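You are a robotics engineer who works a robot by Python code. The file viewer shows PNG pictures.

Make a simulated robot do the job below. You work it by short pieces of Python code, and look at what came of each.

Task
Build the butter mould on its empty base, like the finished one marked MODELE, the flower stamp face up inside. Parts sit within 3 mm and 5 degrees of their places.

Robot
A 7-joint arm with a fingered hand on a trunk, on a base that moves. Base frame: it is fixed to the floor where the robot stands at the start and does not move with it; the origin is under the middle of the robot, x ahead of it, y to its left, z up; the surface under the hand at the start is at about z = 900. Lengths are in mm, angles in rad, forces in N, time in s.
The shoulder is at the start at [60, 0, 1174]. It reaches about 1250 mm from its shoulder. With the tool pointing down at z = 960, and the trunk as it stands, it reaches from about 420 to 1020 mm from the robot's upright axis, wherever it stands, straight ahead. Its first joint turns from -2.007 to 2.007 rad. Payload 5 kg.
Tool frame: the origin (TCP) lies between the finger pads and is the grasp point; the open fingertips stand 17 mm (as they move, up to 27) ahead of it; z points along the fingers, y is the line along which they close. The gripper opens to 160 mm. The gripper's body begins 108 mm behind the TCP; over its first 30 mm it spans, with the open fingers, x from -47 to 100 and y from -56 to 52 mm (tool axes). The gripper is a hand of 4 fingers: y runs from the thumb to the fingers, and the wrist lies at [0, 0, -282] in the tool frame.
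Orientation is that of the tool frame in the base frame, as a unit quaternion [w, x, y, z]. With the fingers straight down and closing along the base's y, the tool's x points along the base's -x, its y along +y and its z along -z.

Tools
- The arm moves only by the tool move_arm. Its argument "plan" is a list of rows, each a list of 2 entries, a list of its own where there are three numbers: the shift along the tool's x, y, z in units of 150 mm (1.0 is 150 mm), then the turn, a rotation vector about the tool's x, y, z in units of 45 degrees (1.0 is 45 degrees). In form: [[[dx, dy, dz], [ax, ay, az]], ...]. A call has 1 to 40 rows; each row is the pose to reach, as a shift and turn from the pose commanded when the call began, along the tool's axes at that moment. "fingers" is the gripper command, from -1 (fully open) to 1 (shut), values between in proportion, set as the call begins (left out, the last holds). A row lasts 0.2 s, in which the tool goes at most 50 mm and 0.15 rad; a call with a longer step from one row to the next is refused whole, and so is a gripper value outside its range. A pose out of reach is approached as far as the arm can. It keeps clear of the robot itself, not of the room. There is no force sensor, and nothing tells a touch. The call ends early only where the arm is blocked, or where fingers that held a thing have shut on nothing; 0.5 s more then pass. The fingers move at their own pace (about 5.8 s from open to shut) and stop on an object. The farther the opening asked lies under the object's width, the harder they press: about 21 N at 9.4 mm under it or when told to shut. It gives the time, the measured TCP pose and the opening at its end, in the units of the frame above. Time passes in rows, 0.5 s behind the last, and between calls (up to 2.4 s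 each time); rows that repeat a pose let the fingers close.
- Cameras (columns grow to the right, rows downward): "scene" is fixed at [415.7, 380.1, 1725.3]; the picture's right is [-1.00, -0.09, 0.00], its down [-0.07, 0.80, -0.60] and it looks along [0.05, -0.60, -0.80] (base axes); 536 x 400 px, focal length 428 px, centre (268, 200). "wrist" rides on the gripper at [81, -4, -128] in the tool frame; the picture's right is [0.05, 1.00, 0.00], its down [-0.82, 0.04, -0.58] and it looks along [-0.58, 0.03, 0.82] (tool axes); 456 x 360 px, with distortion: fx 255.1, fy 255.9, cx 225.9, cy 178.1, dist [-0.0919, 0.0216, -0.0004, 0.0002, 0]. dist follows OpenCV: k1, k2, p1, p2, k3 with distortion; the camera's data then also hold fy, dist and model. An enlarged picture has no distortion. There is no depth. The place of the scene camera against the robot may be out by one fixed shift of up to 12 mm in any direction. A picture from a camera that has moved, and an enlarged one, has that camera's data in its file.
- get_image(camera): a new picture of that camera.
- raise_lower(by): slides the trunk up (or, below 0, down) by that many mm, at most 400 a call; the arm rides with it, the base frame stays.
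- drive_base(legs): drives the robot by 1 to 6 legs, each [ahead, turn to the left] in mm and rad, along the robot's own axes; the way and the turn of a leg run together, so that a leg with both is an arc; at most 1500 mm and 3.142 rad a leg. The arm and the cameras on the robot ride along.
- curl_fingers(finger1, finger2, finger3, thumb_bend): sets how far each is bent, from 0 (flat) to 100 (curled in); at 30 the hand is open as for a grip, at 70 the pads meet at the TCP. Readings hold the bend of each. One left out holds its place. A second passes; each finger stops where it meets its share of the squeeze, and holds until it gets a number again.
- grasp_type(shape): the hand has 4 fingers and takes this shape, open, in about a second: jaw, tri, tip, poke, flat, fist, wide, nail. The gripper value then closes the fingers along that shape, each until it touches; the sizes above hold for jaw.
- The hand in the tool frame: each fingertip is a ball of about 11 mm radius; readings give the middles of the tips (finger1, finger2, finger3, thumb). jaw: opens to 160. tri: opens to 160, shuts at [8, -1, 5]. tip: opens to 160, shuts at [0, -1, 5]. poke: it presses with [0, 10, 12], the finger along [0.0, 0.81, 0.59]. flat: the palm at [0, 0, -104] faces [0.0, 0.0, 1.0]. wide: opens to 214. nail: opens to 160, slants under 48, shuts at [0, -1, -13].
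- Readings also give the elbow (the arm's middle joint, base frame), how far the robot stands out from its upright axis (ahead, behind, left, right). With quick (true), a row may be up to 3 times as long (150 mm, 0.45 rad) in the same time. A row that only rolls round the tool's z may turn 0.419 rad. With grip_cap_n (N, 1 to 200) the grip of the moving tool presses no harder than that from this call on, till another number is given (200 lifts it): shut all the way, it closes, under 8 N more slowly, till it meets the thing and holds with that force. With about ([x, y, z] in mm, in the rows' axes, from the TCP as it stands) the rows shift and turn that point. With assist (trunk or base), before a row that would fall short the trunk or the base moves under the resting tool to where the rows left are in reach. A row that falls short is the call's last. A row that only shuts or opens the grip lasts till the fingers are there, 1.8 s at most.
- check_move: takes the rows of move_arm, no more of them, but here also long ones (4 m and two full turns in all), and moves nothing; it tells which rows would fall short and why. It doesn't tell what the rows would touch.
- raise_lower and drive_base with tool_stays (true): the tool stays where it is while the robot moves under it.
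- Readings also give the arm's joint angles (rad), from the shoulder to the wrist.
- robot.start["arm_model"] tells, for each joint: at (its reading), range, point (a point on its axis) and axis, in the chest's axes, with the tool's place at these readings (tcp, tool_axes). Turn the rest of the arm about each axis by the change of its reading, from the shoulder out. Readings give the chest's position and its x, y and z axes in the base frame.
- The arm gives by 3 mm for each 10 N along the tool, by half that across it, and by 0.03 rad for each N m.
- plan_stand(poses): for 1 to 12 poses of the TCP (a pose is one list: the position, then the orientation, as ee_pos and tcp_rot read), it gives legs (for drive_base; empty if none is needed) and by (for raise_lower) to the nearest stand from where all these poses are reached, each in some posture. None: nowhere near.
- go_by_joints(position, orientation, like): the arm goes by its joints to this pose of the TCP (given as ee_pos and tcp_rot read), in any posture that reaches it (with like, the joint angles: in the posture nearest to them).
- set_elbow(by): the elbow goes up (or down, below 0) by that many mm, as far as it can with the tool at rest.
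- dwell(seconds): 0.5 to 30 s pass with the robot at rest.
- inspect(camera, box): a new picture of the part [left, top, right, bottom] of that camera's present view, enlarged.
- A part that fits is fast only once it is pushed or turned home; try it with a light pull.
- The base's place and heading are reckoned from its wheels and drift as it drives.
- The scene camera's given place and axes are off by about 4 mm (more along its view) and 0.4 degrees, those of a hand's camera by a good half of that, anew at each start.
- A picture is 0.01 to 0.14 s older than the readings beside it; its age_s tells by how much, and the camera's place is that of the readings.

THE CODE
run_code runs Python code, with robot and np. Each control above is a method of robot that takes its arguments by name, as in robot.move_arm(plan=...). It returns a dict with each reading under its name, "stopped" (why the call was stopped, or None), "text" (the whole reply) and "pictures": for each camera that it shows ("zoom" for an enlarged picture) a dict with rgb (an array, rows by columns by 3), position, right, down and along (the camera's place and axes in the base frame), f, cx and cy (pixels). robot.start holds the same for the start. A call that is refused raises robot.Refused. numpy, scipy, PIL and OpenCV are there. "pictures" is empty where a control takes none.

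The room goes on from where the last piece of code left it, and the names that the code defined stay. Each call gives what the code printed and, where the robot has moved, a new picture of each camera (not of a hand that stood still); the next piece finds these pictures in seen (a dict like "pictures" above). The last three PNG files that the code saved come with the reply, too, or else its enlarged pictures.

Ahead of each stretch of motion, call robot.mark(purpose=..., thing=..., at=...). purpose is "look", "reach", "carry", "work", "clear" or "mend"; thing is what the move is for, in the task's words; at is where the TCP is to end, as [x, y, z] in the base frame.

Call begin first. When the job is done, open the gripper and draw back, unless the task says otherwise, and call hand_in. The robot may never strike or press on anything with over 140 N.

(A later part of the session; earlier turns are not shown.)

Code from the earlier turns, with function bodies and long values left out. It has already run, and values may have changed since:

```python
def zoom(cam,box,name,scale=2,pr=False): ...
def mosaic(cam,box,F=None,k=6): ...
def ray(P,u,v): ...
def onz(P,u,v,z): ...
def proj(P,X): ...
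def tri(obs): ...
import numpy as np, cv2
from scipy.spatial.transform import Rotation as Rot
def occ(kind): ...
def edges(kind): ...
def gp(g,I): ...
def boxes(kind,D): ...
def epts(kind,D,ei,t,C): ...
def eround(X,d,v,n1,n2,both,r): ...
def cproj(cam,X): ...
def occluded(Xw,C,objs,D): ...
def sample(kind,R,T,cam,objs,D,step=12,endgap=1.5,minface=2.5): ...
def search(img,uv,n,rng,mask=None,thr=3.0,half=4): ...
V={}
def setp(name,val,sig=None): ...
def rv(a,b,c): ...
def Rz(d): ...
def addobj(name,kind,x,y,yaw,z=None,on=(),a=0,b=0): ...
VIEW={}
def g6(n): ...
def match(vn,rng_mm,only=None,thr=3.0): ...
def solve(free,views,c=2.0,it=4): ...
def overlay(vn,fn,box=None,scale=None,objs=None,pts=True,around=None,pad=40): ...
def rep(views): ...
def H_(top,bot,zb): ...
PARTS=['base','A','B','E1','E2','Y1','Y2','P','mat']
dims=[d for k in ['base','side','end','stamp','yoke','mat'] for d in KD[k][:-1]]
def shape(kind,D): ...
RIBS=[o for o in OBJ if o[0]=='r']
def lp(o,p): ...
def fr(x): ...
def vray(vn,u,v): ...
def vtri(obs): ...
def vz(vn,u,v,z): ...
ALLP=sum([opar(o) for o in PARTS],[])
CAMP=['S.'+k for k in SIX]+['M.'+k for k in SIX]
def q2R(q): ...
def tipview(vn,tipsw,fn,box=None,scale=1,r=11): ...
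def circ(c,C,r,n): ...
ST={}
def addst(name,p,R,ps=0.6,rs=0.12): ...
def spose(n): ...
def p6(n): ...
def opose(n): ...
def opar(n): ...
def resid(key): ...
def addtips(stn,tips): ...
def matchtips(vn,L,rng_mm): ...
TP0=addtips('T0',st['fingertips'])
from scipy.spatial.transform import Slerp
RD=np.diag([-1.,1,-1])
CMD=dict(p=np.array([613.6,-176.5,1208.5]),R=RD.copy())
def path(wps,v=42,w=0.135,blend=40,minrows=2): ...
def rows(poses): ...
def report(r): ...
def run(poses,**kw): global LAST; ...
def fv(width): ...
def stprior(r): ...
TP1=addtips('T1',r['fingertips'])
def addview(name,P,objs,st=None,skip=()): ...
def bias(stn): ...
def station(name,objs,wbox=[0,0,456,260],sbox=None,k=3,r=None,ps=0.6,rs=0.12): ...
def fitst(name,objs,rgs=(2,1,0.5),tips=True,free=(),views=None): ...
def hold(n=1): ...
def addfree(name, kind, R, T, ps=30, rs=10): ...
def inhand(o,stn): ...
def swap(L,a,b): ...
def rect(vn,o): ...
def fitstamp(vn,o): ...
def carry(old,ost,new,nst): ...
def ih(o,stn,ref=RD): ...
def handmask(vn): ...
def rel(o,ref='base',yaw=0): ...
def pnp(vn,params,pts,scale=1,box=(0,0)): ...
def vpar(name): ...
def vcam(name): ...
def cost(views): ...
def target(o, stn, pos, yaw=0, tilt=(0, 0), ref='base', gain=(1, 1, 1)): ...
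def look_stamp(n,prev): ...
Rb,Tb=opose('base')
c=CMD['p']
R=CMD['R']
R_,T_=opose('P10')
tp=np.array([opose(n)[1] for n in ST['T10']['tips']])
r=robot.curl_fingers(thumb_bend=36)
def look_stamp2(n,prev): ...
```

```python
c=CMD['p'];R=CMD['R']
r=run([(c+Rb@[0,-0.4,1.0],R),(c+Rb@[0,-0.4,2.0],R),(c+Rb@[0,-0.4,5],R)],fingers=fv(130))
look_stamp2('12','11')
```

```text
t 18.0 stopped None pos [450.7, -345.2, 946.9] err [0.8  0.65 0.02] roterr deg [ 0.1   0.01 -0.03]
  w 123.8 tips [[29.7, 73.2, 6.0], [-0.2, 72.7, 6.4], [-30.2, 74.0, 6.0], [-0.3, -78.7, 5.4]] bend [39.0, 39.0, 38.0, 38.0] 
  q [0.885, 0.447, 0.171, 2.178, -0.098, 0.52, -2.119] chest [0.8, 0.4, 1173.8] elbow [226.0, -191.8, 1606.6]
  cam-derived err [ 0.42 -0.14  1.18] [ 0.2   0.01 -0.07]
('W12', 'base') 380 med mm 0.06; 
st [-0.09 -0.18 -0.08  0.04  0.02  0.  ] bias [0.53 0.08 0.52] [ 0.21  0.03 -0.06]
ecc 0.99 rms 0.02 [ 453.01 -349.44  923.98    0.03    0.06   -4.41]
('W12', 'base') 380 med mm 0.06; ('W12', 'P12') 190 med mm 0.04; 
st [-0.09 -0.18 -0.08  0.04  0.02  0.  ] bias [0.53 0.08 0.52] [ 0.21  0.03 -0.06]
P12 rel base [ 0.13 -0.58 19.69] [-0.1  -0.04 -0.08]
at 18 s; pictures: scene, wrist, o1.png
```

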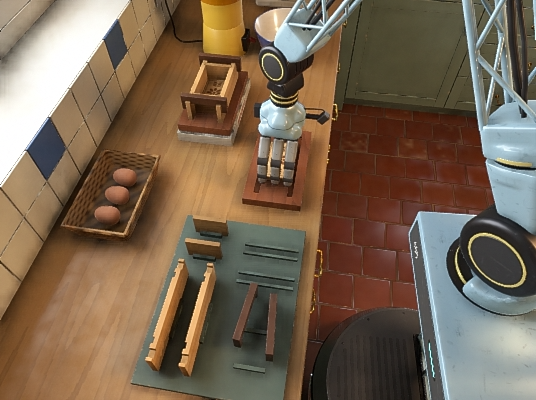

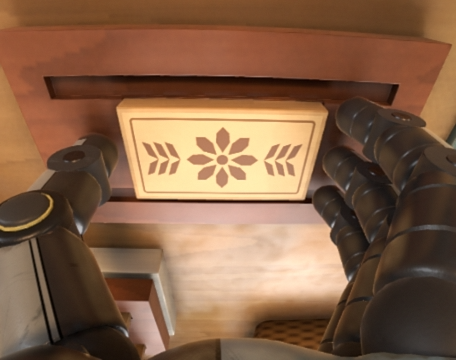

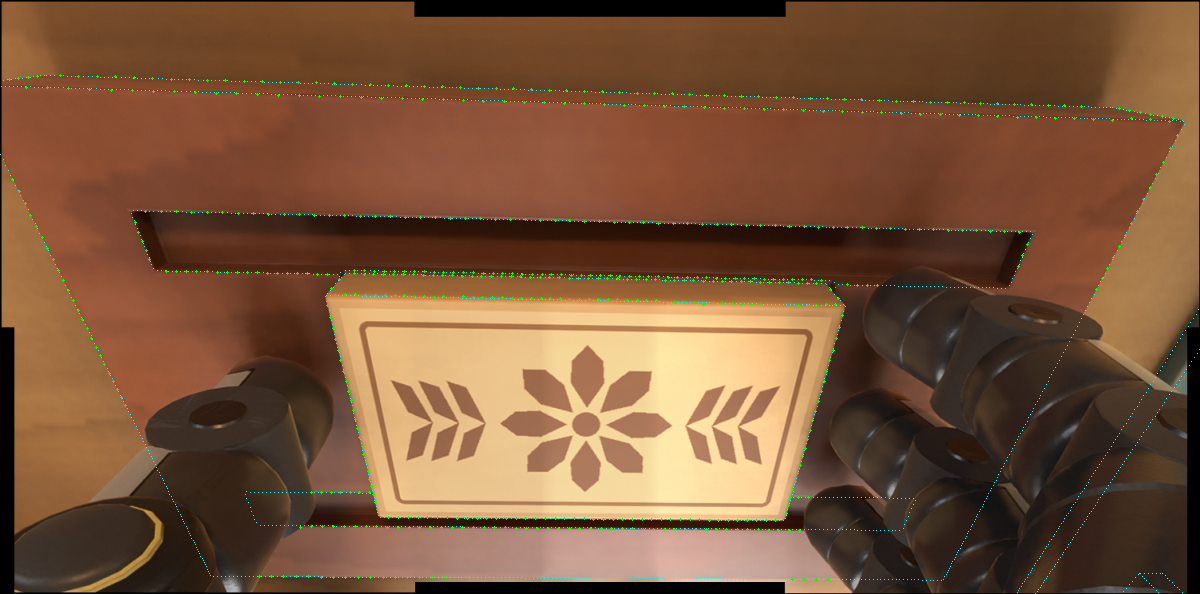

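```python
PARTS=swap(PARTS,'P','P12')
BP=np.array([0.6,0.5,0.7])
RA,TA=opose('A');print(TA,V['A.c'])
Rg=RA@Rz(-90)@RD@rv(-3.0,0,0)
gA=TA+[0,0,V['sh']-14]-Rg@np.array([0,-1.2,5.2])
c=CMD['p']
r=run(path([(c+[0,0,40],CMD['R'],25)]))
robot.mark(purpose='reach',thing='first long side',at=gA.round(1).tolist())
Rm_=Slerp([0,1],Rot.from_matrix([CMD['R'],Rg]))
ps=path([(c+[25,50,95],Rm_(0.15).as_matrix()),(gA+[-8,-25,90],Rm_(0.95).as_matrix()),(gA+[0,0,45]-BP,Rg,25)])
print(len(ps),robot.check_move(plan=rows(ps))['text'])
r=run(ps,fingers=fv(34),grip_cap_n=15)
station('13',PARTS+RIBS,wbox=[60,0,400,260],sbox=[90,220,250,390])
overlay('W13','o1.png');overlay('S13','o2.png')
```

```text
[635.59  68.01 909.95] -4.413925534977325
t 19.1 stopped None pos [449.3, -345.1, 987.0] err [-0.6   0.75  0.12] roterr deg [0.21 0.01 0.09]
  w 129.1 tips [[29.7, 74.5, 6.0], [-0.8, 75.0, 6.3], [-29.9, 75.1, 5.7], [0.0, -77.9, 3.7]] bend [38.0, 38.0, 38.0, 38.0] 
  q [0.904, 0.379, 0.19, 2.168, -0.077, 0.599, -2.136] chest [0.6, 0.5, 1173.8] elbow [206.9, -167.9, 1622.8]
16 every row is in reach
fingertips at the last pose, as now bent (base frame): [[713.0, 92.0, 1006.0], [711.0, 63.0, 1006.0], [709.0, 33.0, 1006.0], [559.0, 74.0, 1000.0]]
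t 22.6 stopped None pos [637.2, 70.3, 1005.5] err [ 1.29  2.86 -1.67] roterr deg [ 0.03 -0.16  0.12]
  w 35.7 tips [[29.9, 28.5, 6.0], [-0.2, 27.6, 6.6], [-29.9, 27.0, 5.3], [-0.3, -30.2, 4.1]] bend [61.0, 62.0, 62.0, 61.0] 
  q [-0.072, 0.408, 0.065, 2.04, -0.061, 0.639, 0.255] chest [0.7, 0.7, 1173.8] elbow [298.1, 19.2, 1610.9]
  cam-derived err [1.4  2.66 0.5 ] [-0.08 -0.26 -0.16]
at 23 s; pictures: scene, wrist, o1.png, o2.png
```

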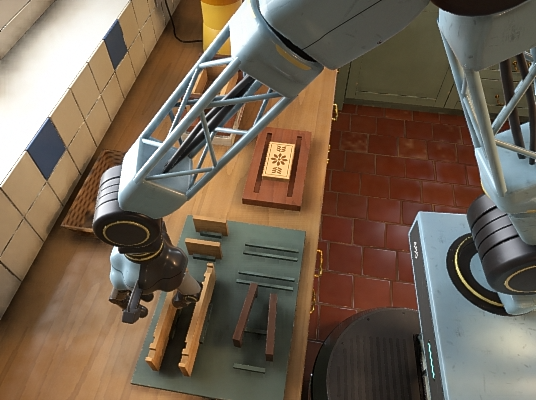

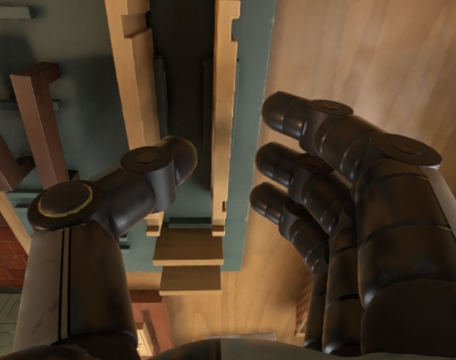

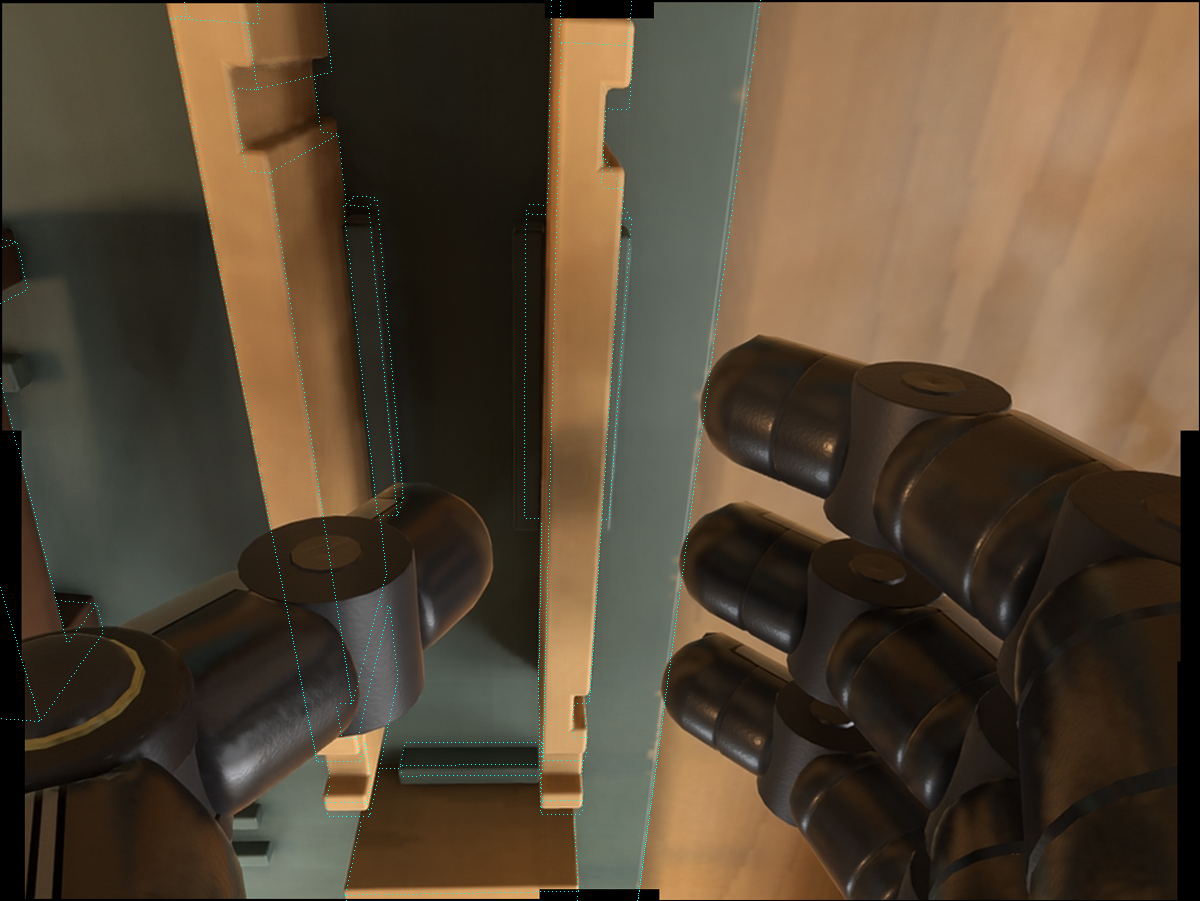

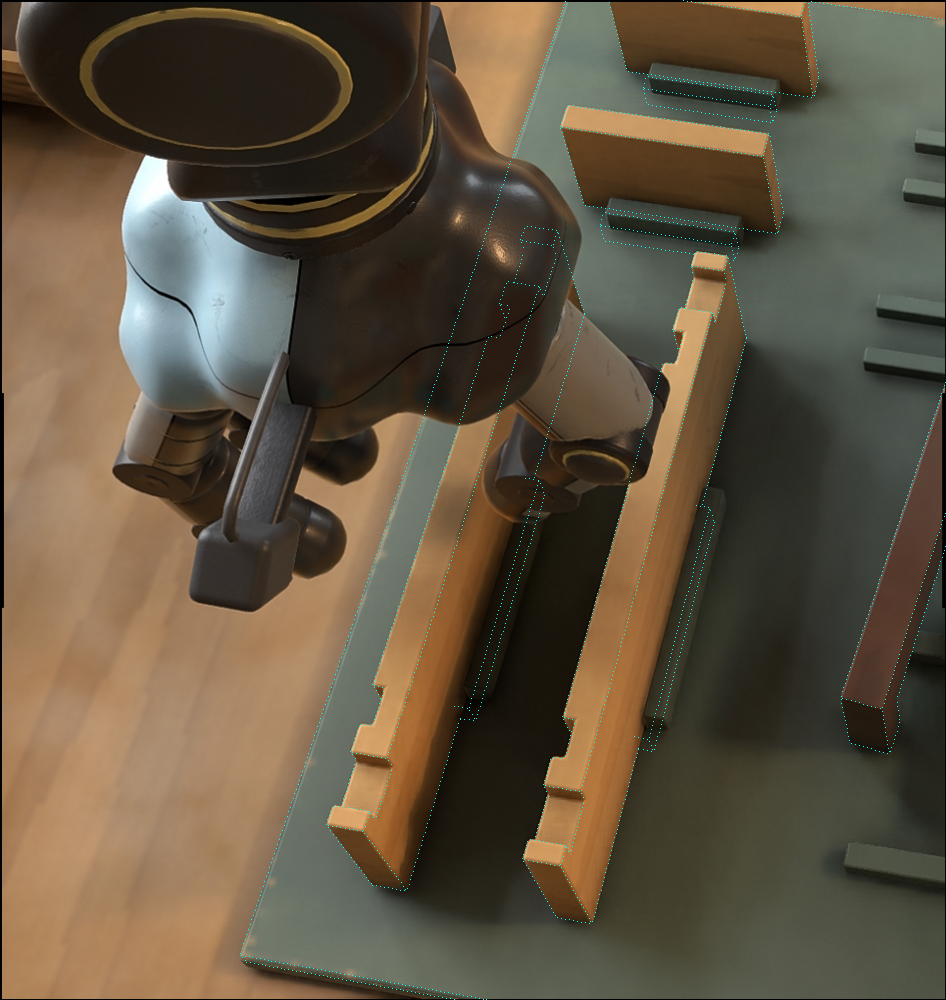

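```python
sc=1200/VIEW['W13']['P']['rgb'].shape[1]
def toolpt(vn,u,v,x,sc):
    R,p=spose(VIEW[vn]['st']);C,d=vray(vn,u/sc,v/sc);C=R.T@(C-p);d=R.T@d;return C+d*(x-C[0])/d[0]
for n,u,v,x in [('th dip',325,552,13),('th dip out',239,575,13),('th dip in',413,550,13),('th pip',55,695,15),('f1 dip',933,384,42),('f1 dip out',1011,400,42),('f2 dip',877,568,12),('f1 pip',1190,515,43)]: print(n,toolpt('W13',u,v,x,sc))
def fixribs():
    for o in ['A','B','E1','E2']:
        R,T=opose(o)
        for s in(-1,1):
            q=T+R@(np.array([s*9.6,0,0]) if o in 'AB' else np.array([0,s*8.6,0]));n='r%s%d'%(o,s);V[n+'.x'],V[n+'.y']=q[:2]
fixribs();handmask('W13')
sh=V['sh']
pnp('W13',p6('T13'),[(('A',[6,V['v0'],sh]),(624,168)),(('A',[6,V['v1'],sh]),(631,86)),(('B',[6,V['v0'],sh]),(270,151)),(('B',[6,V['v1'],sh]),(253,65)),(('A',[6,-102,sh]),(582,808)),(('B',[-6,-102,sh]),(326,810))],sc)
CAL=['S0','W0','W0t','W1','W2','W3','W6','W12','W13']
FREE=ALLP+dims+CAMP+['zt','zb']+sum([opar(o) for o in TP0+TP1+ST['T13']['tips']],[])+p6('T2')+p6('T3')+p6('T6')+p6('P6')+p6('T12')+p6('P12')
for rg in [1.5,1,0.6]:
    match('W13',rg,['A','B','E1','E2','mat']);matchtips('W13',ST['T13']['tips'],1.5)
    sd=solve(FREE,CAL,it=5)
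rep(['W13']); print({k:round(float(V[k]),2) for k in dims},'S',g6('S'),'M',g6('M'),*[g6('T%d'%i) for i in(0,1,2,3,6,12,13)],V['zt'],V['zb'],sep='\n')
print([np.array([V[n+'.'+k] for k in 'xyz']) for n in ST['T13']['tips']],bias('T13'))
overlay('W13','o1.png')
```

```text
th dip [ 13.   -41.68 -17.73]
th dip out [ 13.   -52.11 -25.09]
th dip in [ 13.   -28.66 -16.03]
th pip [ 15.   -62.44 -54.5 ]
f1 dip [ 42.    44.81 -13.66]
f1 dip out [ 42.    53.73 -18.57]
f2 dip [ 12.    44.64 -13.75]
f1 pip [ 43.    57.18 -52.51]
pnp [-0.08 -3.16 -0.19  0.02  0.28 -0.06] [ 1.17 -1.32 -0.46  1.46 -2.44 -1.7   1.52  1.58  0.66 -0.02 -0.34 -0.19]
('W13', 'A') 186 med mm 0.04; ('W13', 'B') 109 med mm 0.10; ('W13', 'E2') 26 med mm 0.14; ('W13', 'mat') 32 med mm 0.07; ('W13', 'T13_t0') 35 med mm 0.17; ('W13', 'T13_t1') 31 med mm 0.10; ('W13', 'T13_t2') 29 med mm 0.13; 
{'go': 40.12, 'gw': 13.27, 'bW': 140.1, 'bL': 250.02, 'gl': 205.25, 'rl': 119.48, 'bH': 22.82, 'gd': 6.0, 'rd': 3.03, 'st': 12.06, 'vd': 3.98, 'v0': 60.03, 'v1': 71.56, 'n0': 80.58, 'n1': 95.84, 'sl': 204.53, 'sh': 61.72, 'nd': 7.82, 'ew': 74.42, 'et': 10.05, 'eh': 55.86, 'pw': 66.24, 'pl': 118.18, 'ph': 14.69, 'yl': 117.71, 'yi': 95.03, 'yt': 13.8, 'yh': 42.48, 'yb': 21.99, 'mW': 280.26, 'mL': 378.84, 'mH': 7.91}
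S
[-2.54 -3.45  5.09  0.24 -0.24  0.09]
M
[-1.99 -1.5   2.   -0.22 -0.02  0.14]
[-0.2   0.56  0.8   0.01 -0.14 -0.1 ]
[-0.68  1.05 -0.   -0.06  0.04 -0.03]
[ 0.5   0.28 -0.53  0.01  0.01 -0.04]
[ 0.17  0.48 -0.39  0.02  0.01 -0.05]
[ 0.5  -0.14  0.15  0.08 -0.09  0.04]
[-0.25 -0.1  -0.13  0.02 -0.   -0.01]
[-0.02 -2.08 -0.05  0.02 -0.1   0.03]
901.7983140571845
903.938531068723
[array([30.31, 27.47,  6.56]), array([-0.33, 27.48,  6.62]), array([-29.87,  27.02,   5.26]), array([ -0.3, -30.2,   4.1])] (array([ 1.32,  0.68, -0.64]), array([-0.03, -0.33, -0.06]))
at 23 s; pictures: o1.png
```

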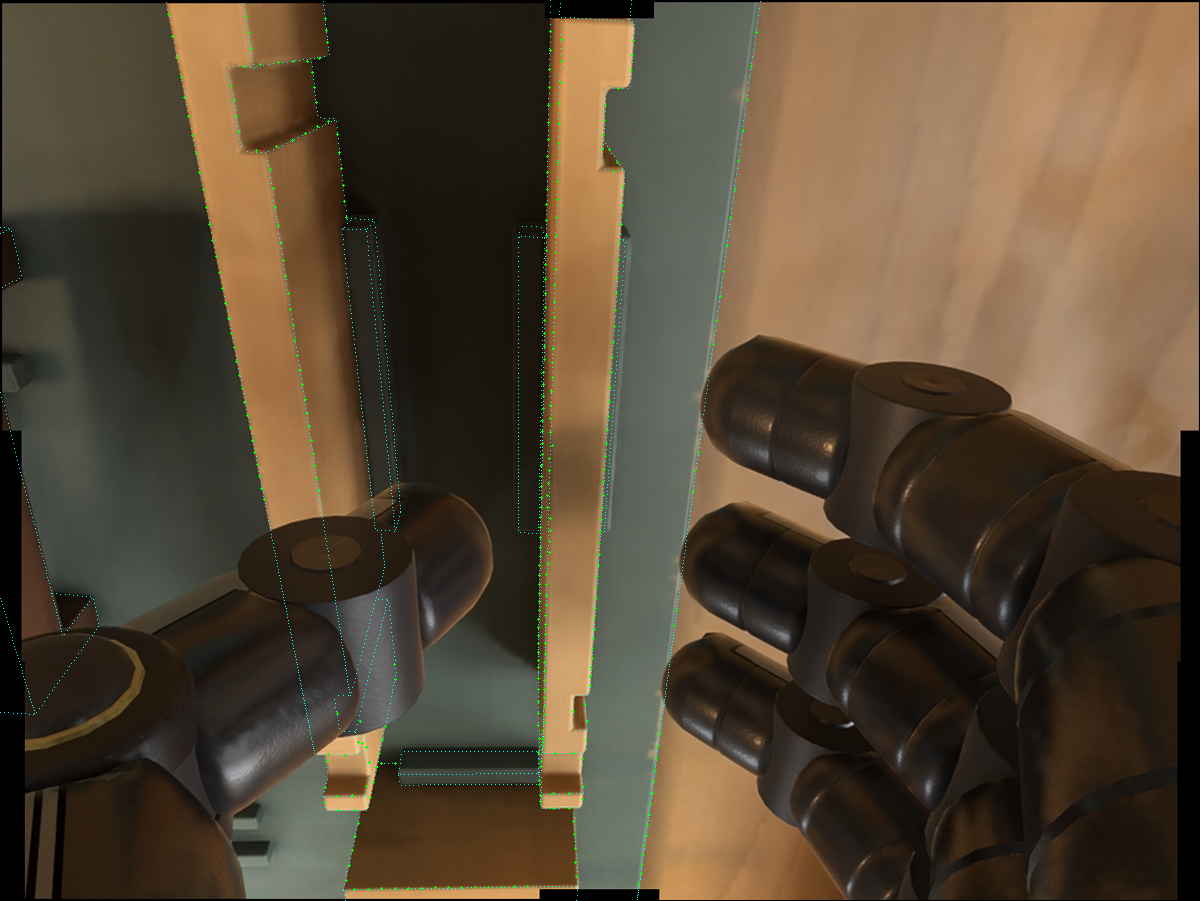

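```python
_stprior=stprior
def stprior(r):
    p,R=_stprior(r); return 0.35*p+0.65*(CMD['p']+BP),R
BP=np.array([0.9,0.6,0.3])
RA,TA=opose('A')
Rg=RA@Rz(-90)@RD@rv(-3.3,0,0)
gA=TA+[0,0,V['sh']-14]-Rg@np.array([0,-1.5,5.2])
r=run(path([(gA-np.array([1.3,0.6,0]),Rg,14)]),fingers=fv(26))
station('14',PARTS+RIBS,wbox=[60,0,400,260]);handmask('W14')
fitst('14',['A','B','mat','E2'],rgs=(2,1,0.6),tips=False)
print((np.array([opose(n)[1] for n in ST['T14']['tips']])-TA)@RA);overlay('W14','o1.png',scale=0.8)
```

```text
t 24.1 stopped None pos [636.8, 69.1, 962.2] err [ 1.11  1.18 -0.51] roterr deg [0.21 0.13 0.11]
  w 26.3 tips [[30.7, 22.9, 5.6], [0.2, 22.8, 7.1], [-30.1, 22.6, 5.9], [-0.1, -25.5, 3.7]] bend [64.0, 64.0, 64.0, 63.0] 
  q [-0.077, 0.475, 0.056, 2.061, -0.068, 0.552, 0.26] chest [0.7, 0.6, 1173.8] elbow [325.9, 26.3, 1599.2]
  cam-derived err [ 0.66  0.51 -0.51] [ 0.14  0.09 -0.07]
('W14', 'A') 190 med mm 0.05; ('W14', 'B') 140 med mm 0.13; ('W14', 'mat') 19 med mm 0.08; 
st [ 0.44 -1.13  0.56 -0.11 -0.18  0.02] bias [ 1.34 -0.45  0.57] [ 0.05 -0.08 -0.01]
[[ 24.51  29.66  49.36]
 [ 24.49  -0.84  47.83]
 [ 24.22 -31.14  48.98]
 [-23.92  -1.13  48.38]]
at 24 s; pictures: scene, wrist, o1.png
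```

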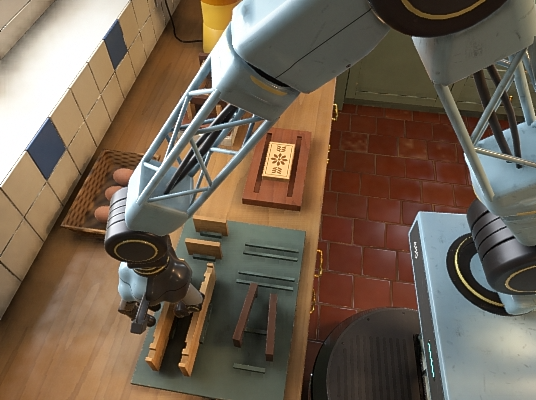

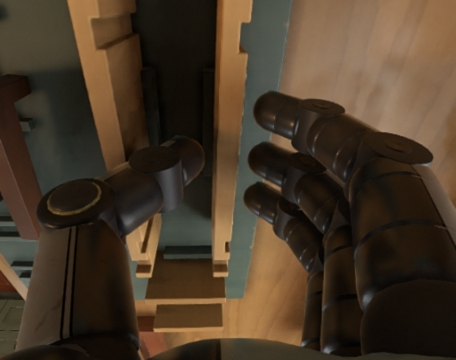

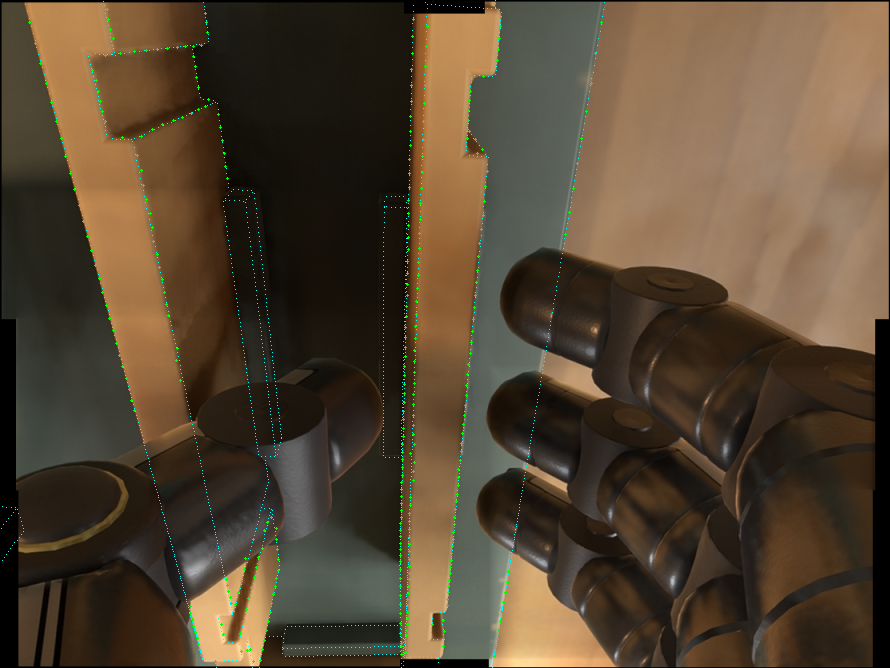

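```python
r=run(hold(1),fingers=1,grip_cap_n=15)
addfree('A15','side',RA,TA)
station('15',swap(PARTS,'A','A15')+RIBS,wbox=[120,0,330,290],sbox=[125,285,215,385]);handmask('W15');handmask('S15')
fitst('15',['B','mat','E2'],rgs=(2,1,0.6),tips=False)
fitst('15',['A15','B','mat','E2'],rgs=(3,2,1,0.6,0.5),tips=False,free=p6('A15'));rel('A15','A')
R_,T_=opose('A15');print((np.array([opose(n)[1] for n in ST['T15']['tips']])-T_)@R_);ih('A15','T15',Rz(-90)@RD)
overlay('W15','o1.png');overlay('S15','o2.png')
```

```text
t 25.7 stopped None pos [636.9, 69.1, 962.2] err [ 1.21  1.18 -0.51] roterr deg [0.13 0.05 0.11]
  w 8.8 tips [[30.6, 12.6, 5.0], [-0.5, 13.3, 5.6], [-30.1, 13.0, 5.6], [-0.4, -16.6, 3.9]] bend [69.0, 69.0, 69.0, 67.0] 
  q [-0.077, 0.475, 0.056, 2.061, -0.068, 0.552, 0.26] chest [0.8, 0.6, 1173.8] elbow [325.9, 26.3, 1599.2]
  cam-derived err [ 0.79  0.47 -0.48] [ 0.15  0.04 -0.07]
('W15', 'B') 72 med mm 0.07; ('W15', 'E2') 7 med mm 0.17; ('W15', 'mat') 27 med mm 0.08; ('S15', 'B') 97 med mm 0.06; ('S15', 'mat') 15 med mm 0.05; 
st [ 0.48 -0.95  0.02 -0.14 -0.04  0.01] bias [ 1.42 -0.27  0.04] [ 0.01  0.   -0.02]
('W15', 'A15') 143 med mm 0.05; ('W15', 'B') 65 med mm 0.06; ('W15', 'E2') 7 med mm 0.18; ('W15', 'mat') 27 med mm 0.07; ('S15', 'A15') 68 med mm 0.04; ('S15', 'B') 97 med mm 0.06; ('S15', 'mat') 15 med mm 0.05; 
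st [ 0.42 -0.94  0.06 -0.15 -0.11  0.03] bias [ 1.35 -0.26  0.08] [-0.01 -0.07 -0.  ]
A15 rel A [-0.53 -0.03  0.08] [-0.05 -0.31  0.  ]
[[ 14.99  29.73  48.69]
 [ 15.71  -1.37  48.11]
 [ 15.41 -30.97  48.07]
 [-14.23  -1.27  48.21]]
A15 in hand [ 0.83 -4.96 52.8 ] [ 3.06 -0.05 -0.  ]
at 26 s; pictures: scene, wrist, o1.png, o2.png
```

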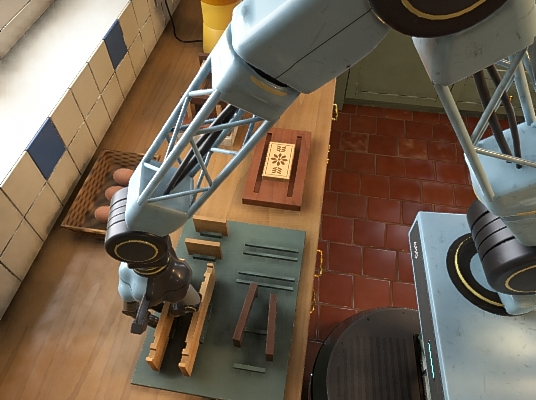

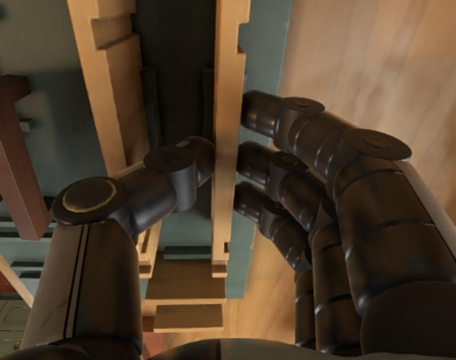

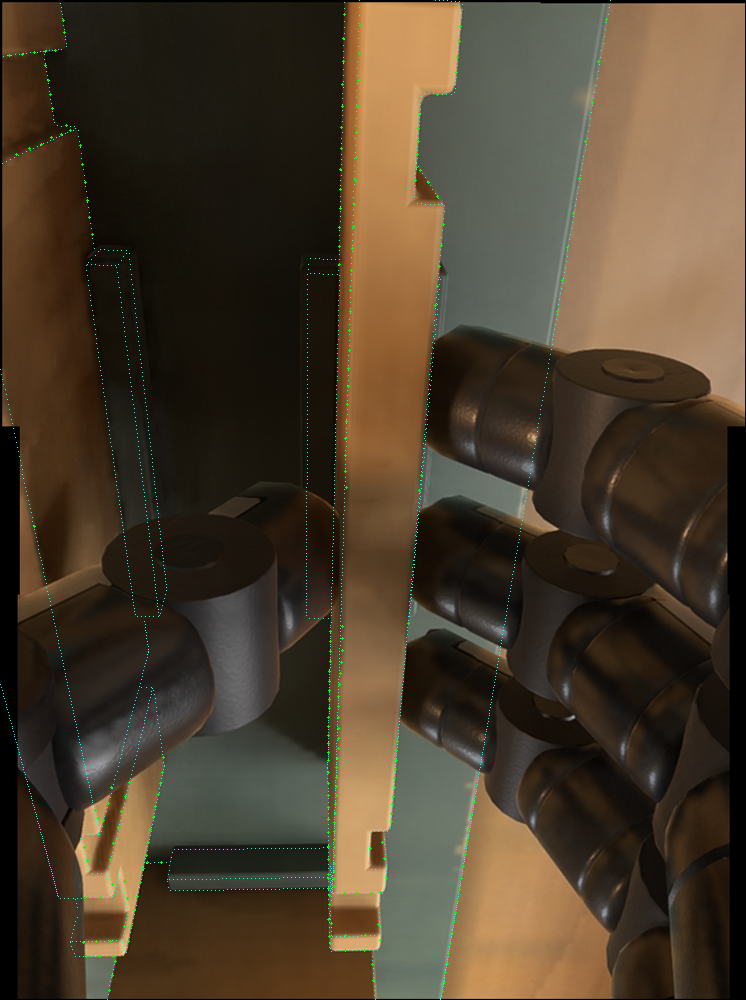

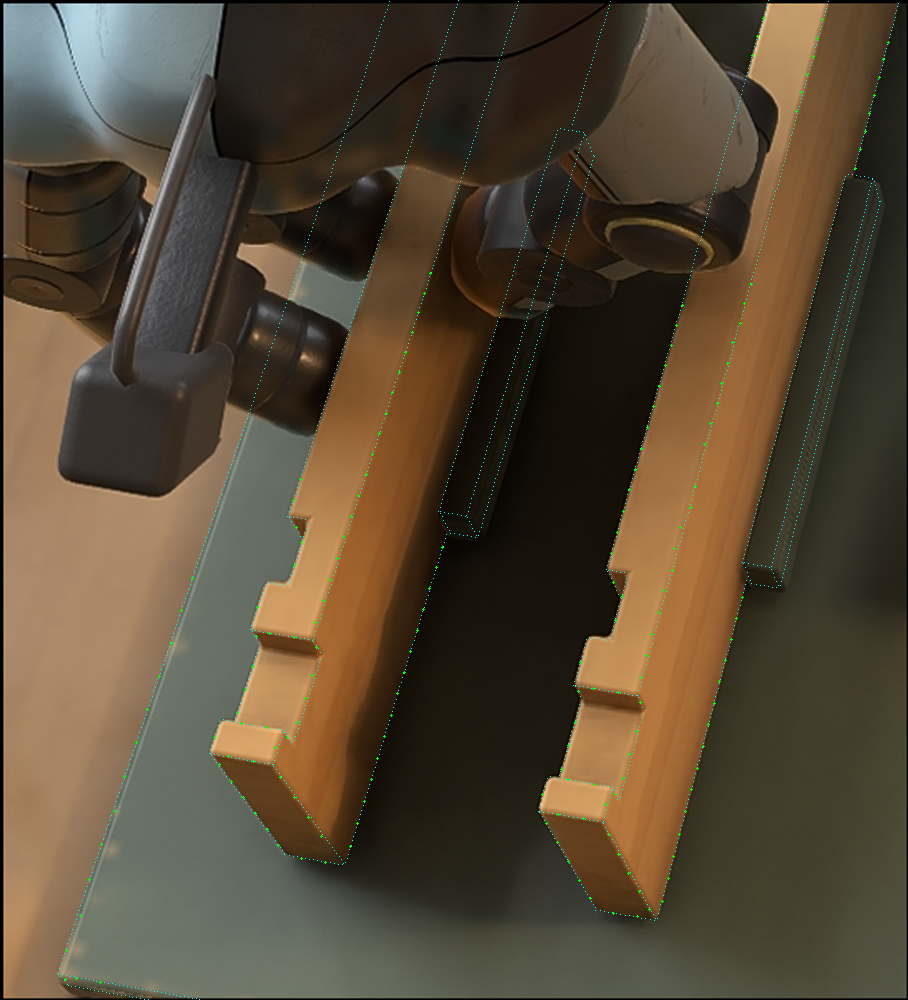

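```python
Rb,Tb=opose('base');Rh,Th=inhand('A15','T15')
Rt=Rb@Rh.T;pt=Tb+Rb@[-V['go'],0,V['bH']+24]-Rt@Th-BP
robot.mark(purpose='carry',thing='first long side',at=(pt-[0,0,30]).round(1).tolist())
c=CMD['p']
ps=path([(c+[0,0,18],CMD['R'],12),(c+[0,0,100],CMD['R'],32),(pt+[12,25,55],Rt,42),(pt,Rt,22)])
print(len(ps),robot.check_move(plan=rows(ps))['text'])
r=run(ps)
def look(n,prev,part,others,static,wbox=[40,0,420,280],sbox=[230,110,330,220],yaw=0,rgs=(3,2,1,0.6,0.5),ref=None,show=True):
    station(n,others+[part+n]+RIBS,wbox=wbox,sbox=sbox);handmask('W'+n);handmask('S'+n);carry(part+prev,'T'+prev,part+n,'T'+n)
    fitst(n,static,rgs=(3,2,1,0.6),tips=False);carry(part+prev,'T'+prev,part+n,'T'+n)
    sd=fitst(n,static+[part+n],rgs=rgs,free=p6(part+n),tips=False);ih(part+n,'T'+n,Rz(-90)@RD if ref is None else ref);rel(part+n,yaw=yaw);print('sd',np.array([sd[k] for k in p6(part+n)]))
    if show: overlay('W'+n,'o1.png');overlay('S'+n,'o2.png')
OTH=[o for o in PARTS if o!='A']
look('16','15','A',OTH,['base','P12'])
```

```text
20 every row is in reach
fingertips at the last pose, as now bent (base frame): [[430.0, -317.0, 998.0], [427.0, -347.0, 998.0], [425.0, -377.0, 998.0], [398.0, -345.0, 999.0]]
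t 30.2 stopped None pos [414.7, -345.5, 1004.0] err [0.64 1.75 0.56] roterr deg [ 0.06 -0.18  0.12]
  w 8.7 tips [[30.6, 12.6, 5.0], [-0.5, 13.3, 5.6], [-30.1, 13.0, 5.6], [-0.4, -16.6, 3.9]] bend [69.0, 69.0, 69.0, 67.0] 
  q [0.649, 0.297, -0.166, 2.241, 0.162, 0.571, -0.866] chest [0.6, 0.5, 1173.8] elbow [208.6, -121.0, 1638.2]
  cam-derived err [0.17 0.57 1.53] [ 0.03 -0.21 -0.03]
('W16', 'base') 148 med mm 0.19; ('W16', 'P12') 31 med mm 0.16; ('S16', 'base') 224 med mm 0.09; ('S16', 'P12') 29 med mm 0.26; 
st [ 0.36 -0.58  0.86 -0.09 -0.01  0.01] bias [1.09 0.22 1.43] [-0.05 -0.22  0.02]
('W16', 'base') 148 med mm 0.15; ('W16', 'P12') 32 med mm 0.23; ('W16', 'A16') 147 med mm 0.07; ('S16', 'base') 224 med mm 0.09; ('S16', 'P12') 29 med mm 0.26; ('S16', 'A16') 62 med mm 0.12; 
st [ 0.39 -0.64  0.91 -0.06  0.04 -0.01] bias [1.12 0.15 1.47] [-0.02 -0.17 -0.  ]
A16 in hand [ 0.95 -5.51 52.53] [3.61 0.01 0.02]
A16 rel base [-40.26  -0.32  48.22] [ 0.05  0.37 -0.02]
sd [0.07 0.17 0.15 0.06 0.08 0.04]
at 30 s; pictures: scene, wrist, o1.png, o2.png
```

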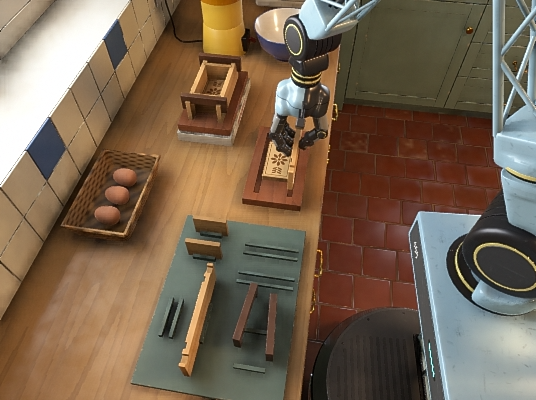

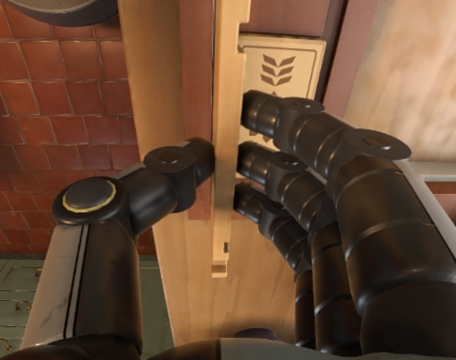

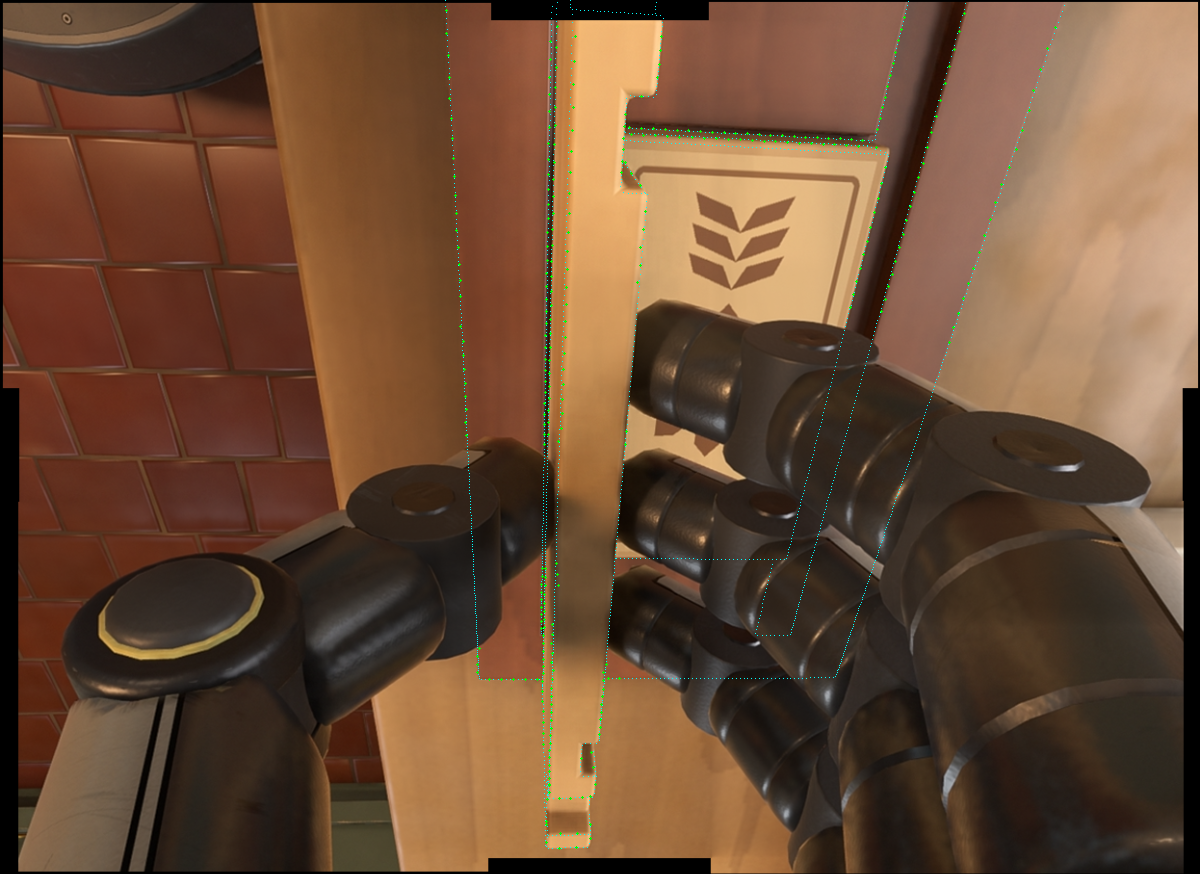

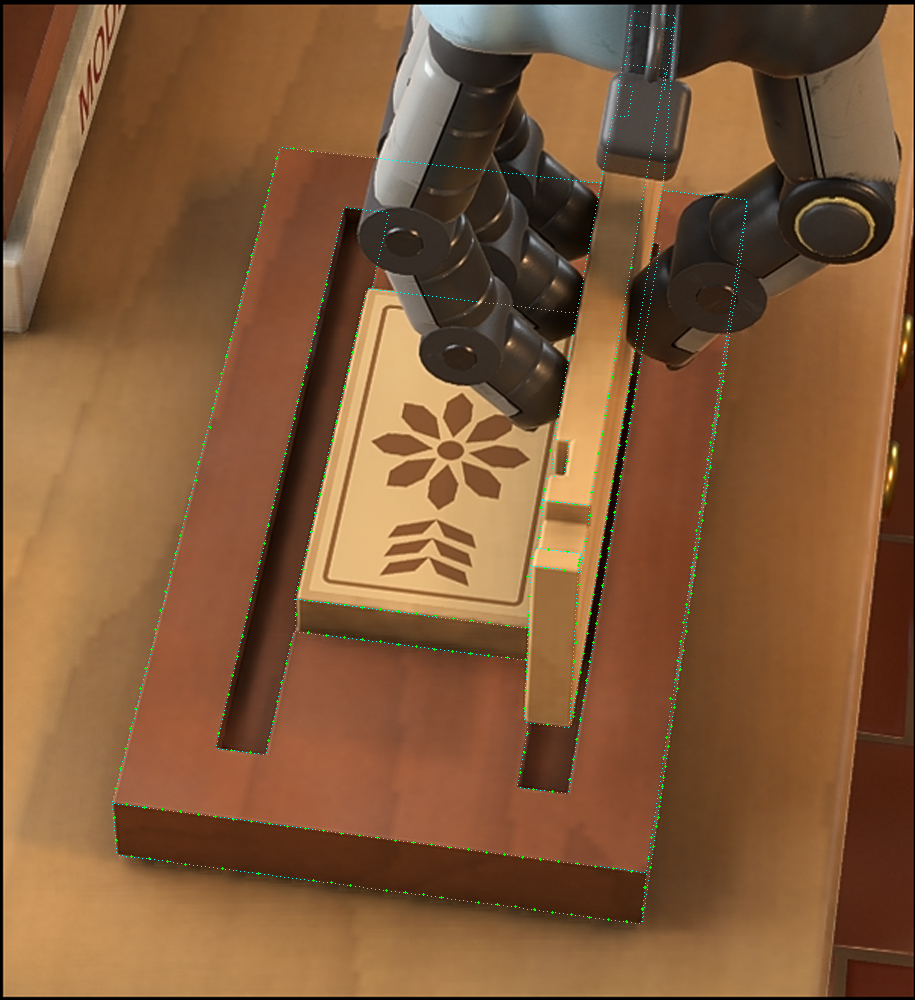

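```python
CAL+=['W15','S15','W16','S16'];FREE+=p6('T15')+p6('A15')+p6('T16')+p6('A16')
for rg in [0.6,0.5]:
    sd=solve(FREE,CAL,it=5)
    for v in('W16','S16'): match(v,rg,['base','P12','A16'])
rep(['W16','S16','W12']);print({k:round(float(V[k]),2) for k in dims});rel('A16');rel('P12');print(V['zb'],V['zt'])
p,R=target('A16','T16',[-V['go']-0.3,0,V['bH']+3.0],gain=(0,0,0))
r=run(path([(p,R,8)]))
look('17','16','A',OTH,['base','P12'],show=False)
overlay('W17','o1.png',box=[480,0,1250,1100]);b,s=overlay('S17','o2.png',box=[280,330,440,560],pts=False)
```

```text
('W12', 'base') 380 med mm 0.08; ('W12', 'P12') 190 med mm 0.04; ('W16', 'base') 148 med mm 0.11; ('W16', 'P12') 31 med mm 0.03; ('W16', 'A16') 147 med mm 0.07; ('S16', 'base') 222 med mm 0.10; ('S16', 'P12') 28 med mm 0.11; ('S16', 'A16') 61 med mm 0.10; 
{'go': 40.14, 'gw': 13.3, 'bW': 140.1, 'bL': 250.02, 'gl': 205.26, 'rl': 119.56, 'bH': 22.72, 'gd': 6.0, 'rd': 3.04, 'st': 12.02, 'vd': 3.98, 'v0': 60.02, 'v1': 71.46, 'n0': 80.53, 'n1': 95.79, 'sl': 204.42, 'sh': 61.74, 'nd': 7.79, 'ew': 74.3, 'et': 10.05, 'eh': 55.85, 'pw': 66.13, 'pl': 118.05, 'ph': 14.7, 'yl': 117.65, 'yi': 94.97, 'yt': 13.79, 'yh': 42.47, 'yb': 21.98, 'mW': 280.1, 'mL': 378.59, 'mH': 7.92}
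A16 rel base [-40.3   -0.21  48.18] [ 0.05  0.41 -0.05]
P12 rel base [ 0.01 -0.67 19.93] [ 0.02 -0.12 -0.01]
903.637410727946 901.9138536374688
t 31.5 stopped None pos [413.8, -345.8, 980.5] err [-0.13  1.23 -0.48] roterr deg [ 0.14 -0.1   0.12]
  w 8.7 tips [[30.6, 12.6, 5.0], [-0.5, 13.3, 5.6], [-30.1, 13.0, 5.6], [-0.4, -16.6, 3.9]] bend [69.0, 69.0, 69.0, 67.0] 
  q [0.66, 0.339, -0.154, 2.255, 0.182, 0.518, -0.883] chest [0.7, 0.4, 1173.8] elbow [217.3, -130.9, 1633.0]
  cam-derived err [-0.95  1.14  0.33] [ 0.06 -0.19 -0.09]
('W17', 'base') 116 med mm 0.19; ('W17', 'P12') 38 med mm 0.10; ('S17', 'base') 195 med mm 0.09; ('S17', 'P12') 26 med mm 0.13; 
st [ 0.8   0.39  0.94 -0.26  0.04  0.12] bias [1.19 1.19 1.11] [-0.17 -0.12  0.08]
('W17', 'base') 135 med mm 0.11; ('W17', 'P12') 35 med mm 0.05; ('W17', 'A17') 152 med mm 0.10; ('S17', 'base') 213 med mm 0.10; ('S17', 'P12') 26 med mm 0.13; ('S17', 'A17') 57 med mm 0.19; 
st [ 0.56  0.64  1.25 -0.22  0.11 -0.12] bias [0.95 1.45 1.42] [-0.14 -0.05 -0.16]
A17 in hand [ 1.29 -5.3  52.05] [3.39 0.22 0.04]
A17 rel base [-40.46   1.27  26.5 ] [ 0.14  0.26 -0.17]
sd [0.07 0.14 0.16 0.07 0.08 0.04]
at 32 s; pictures: scene, wrist, o1.png, o2.png
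```

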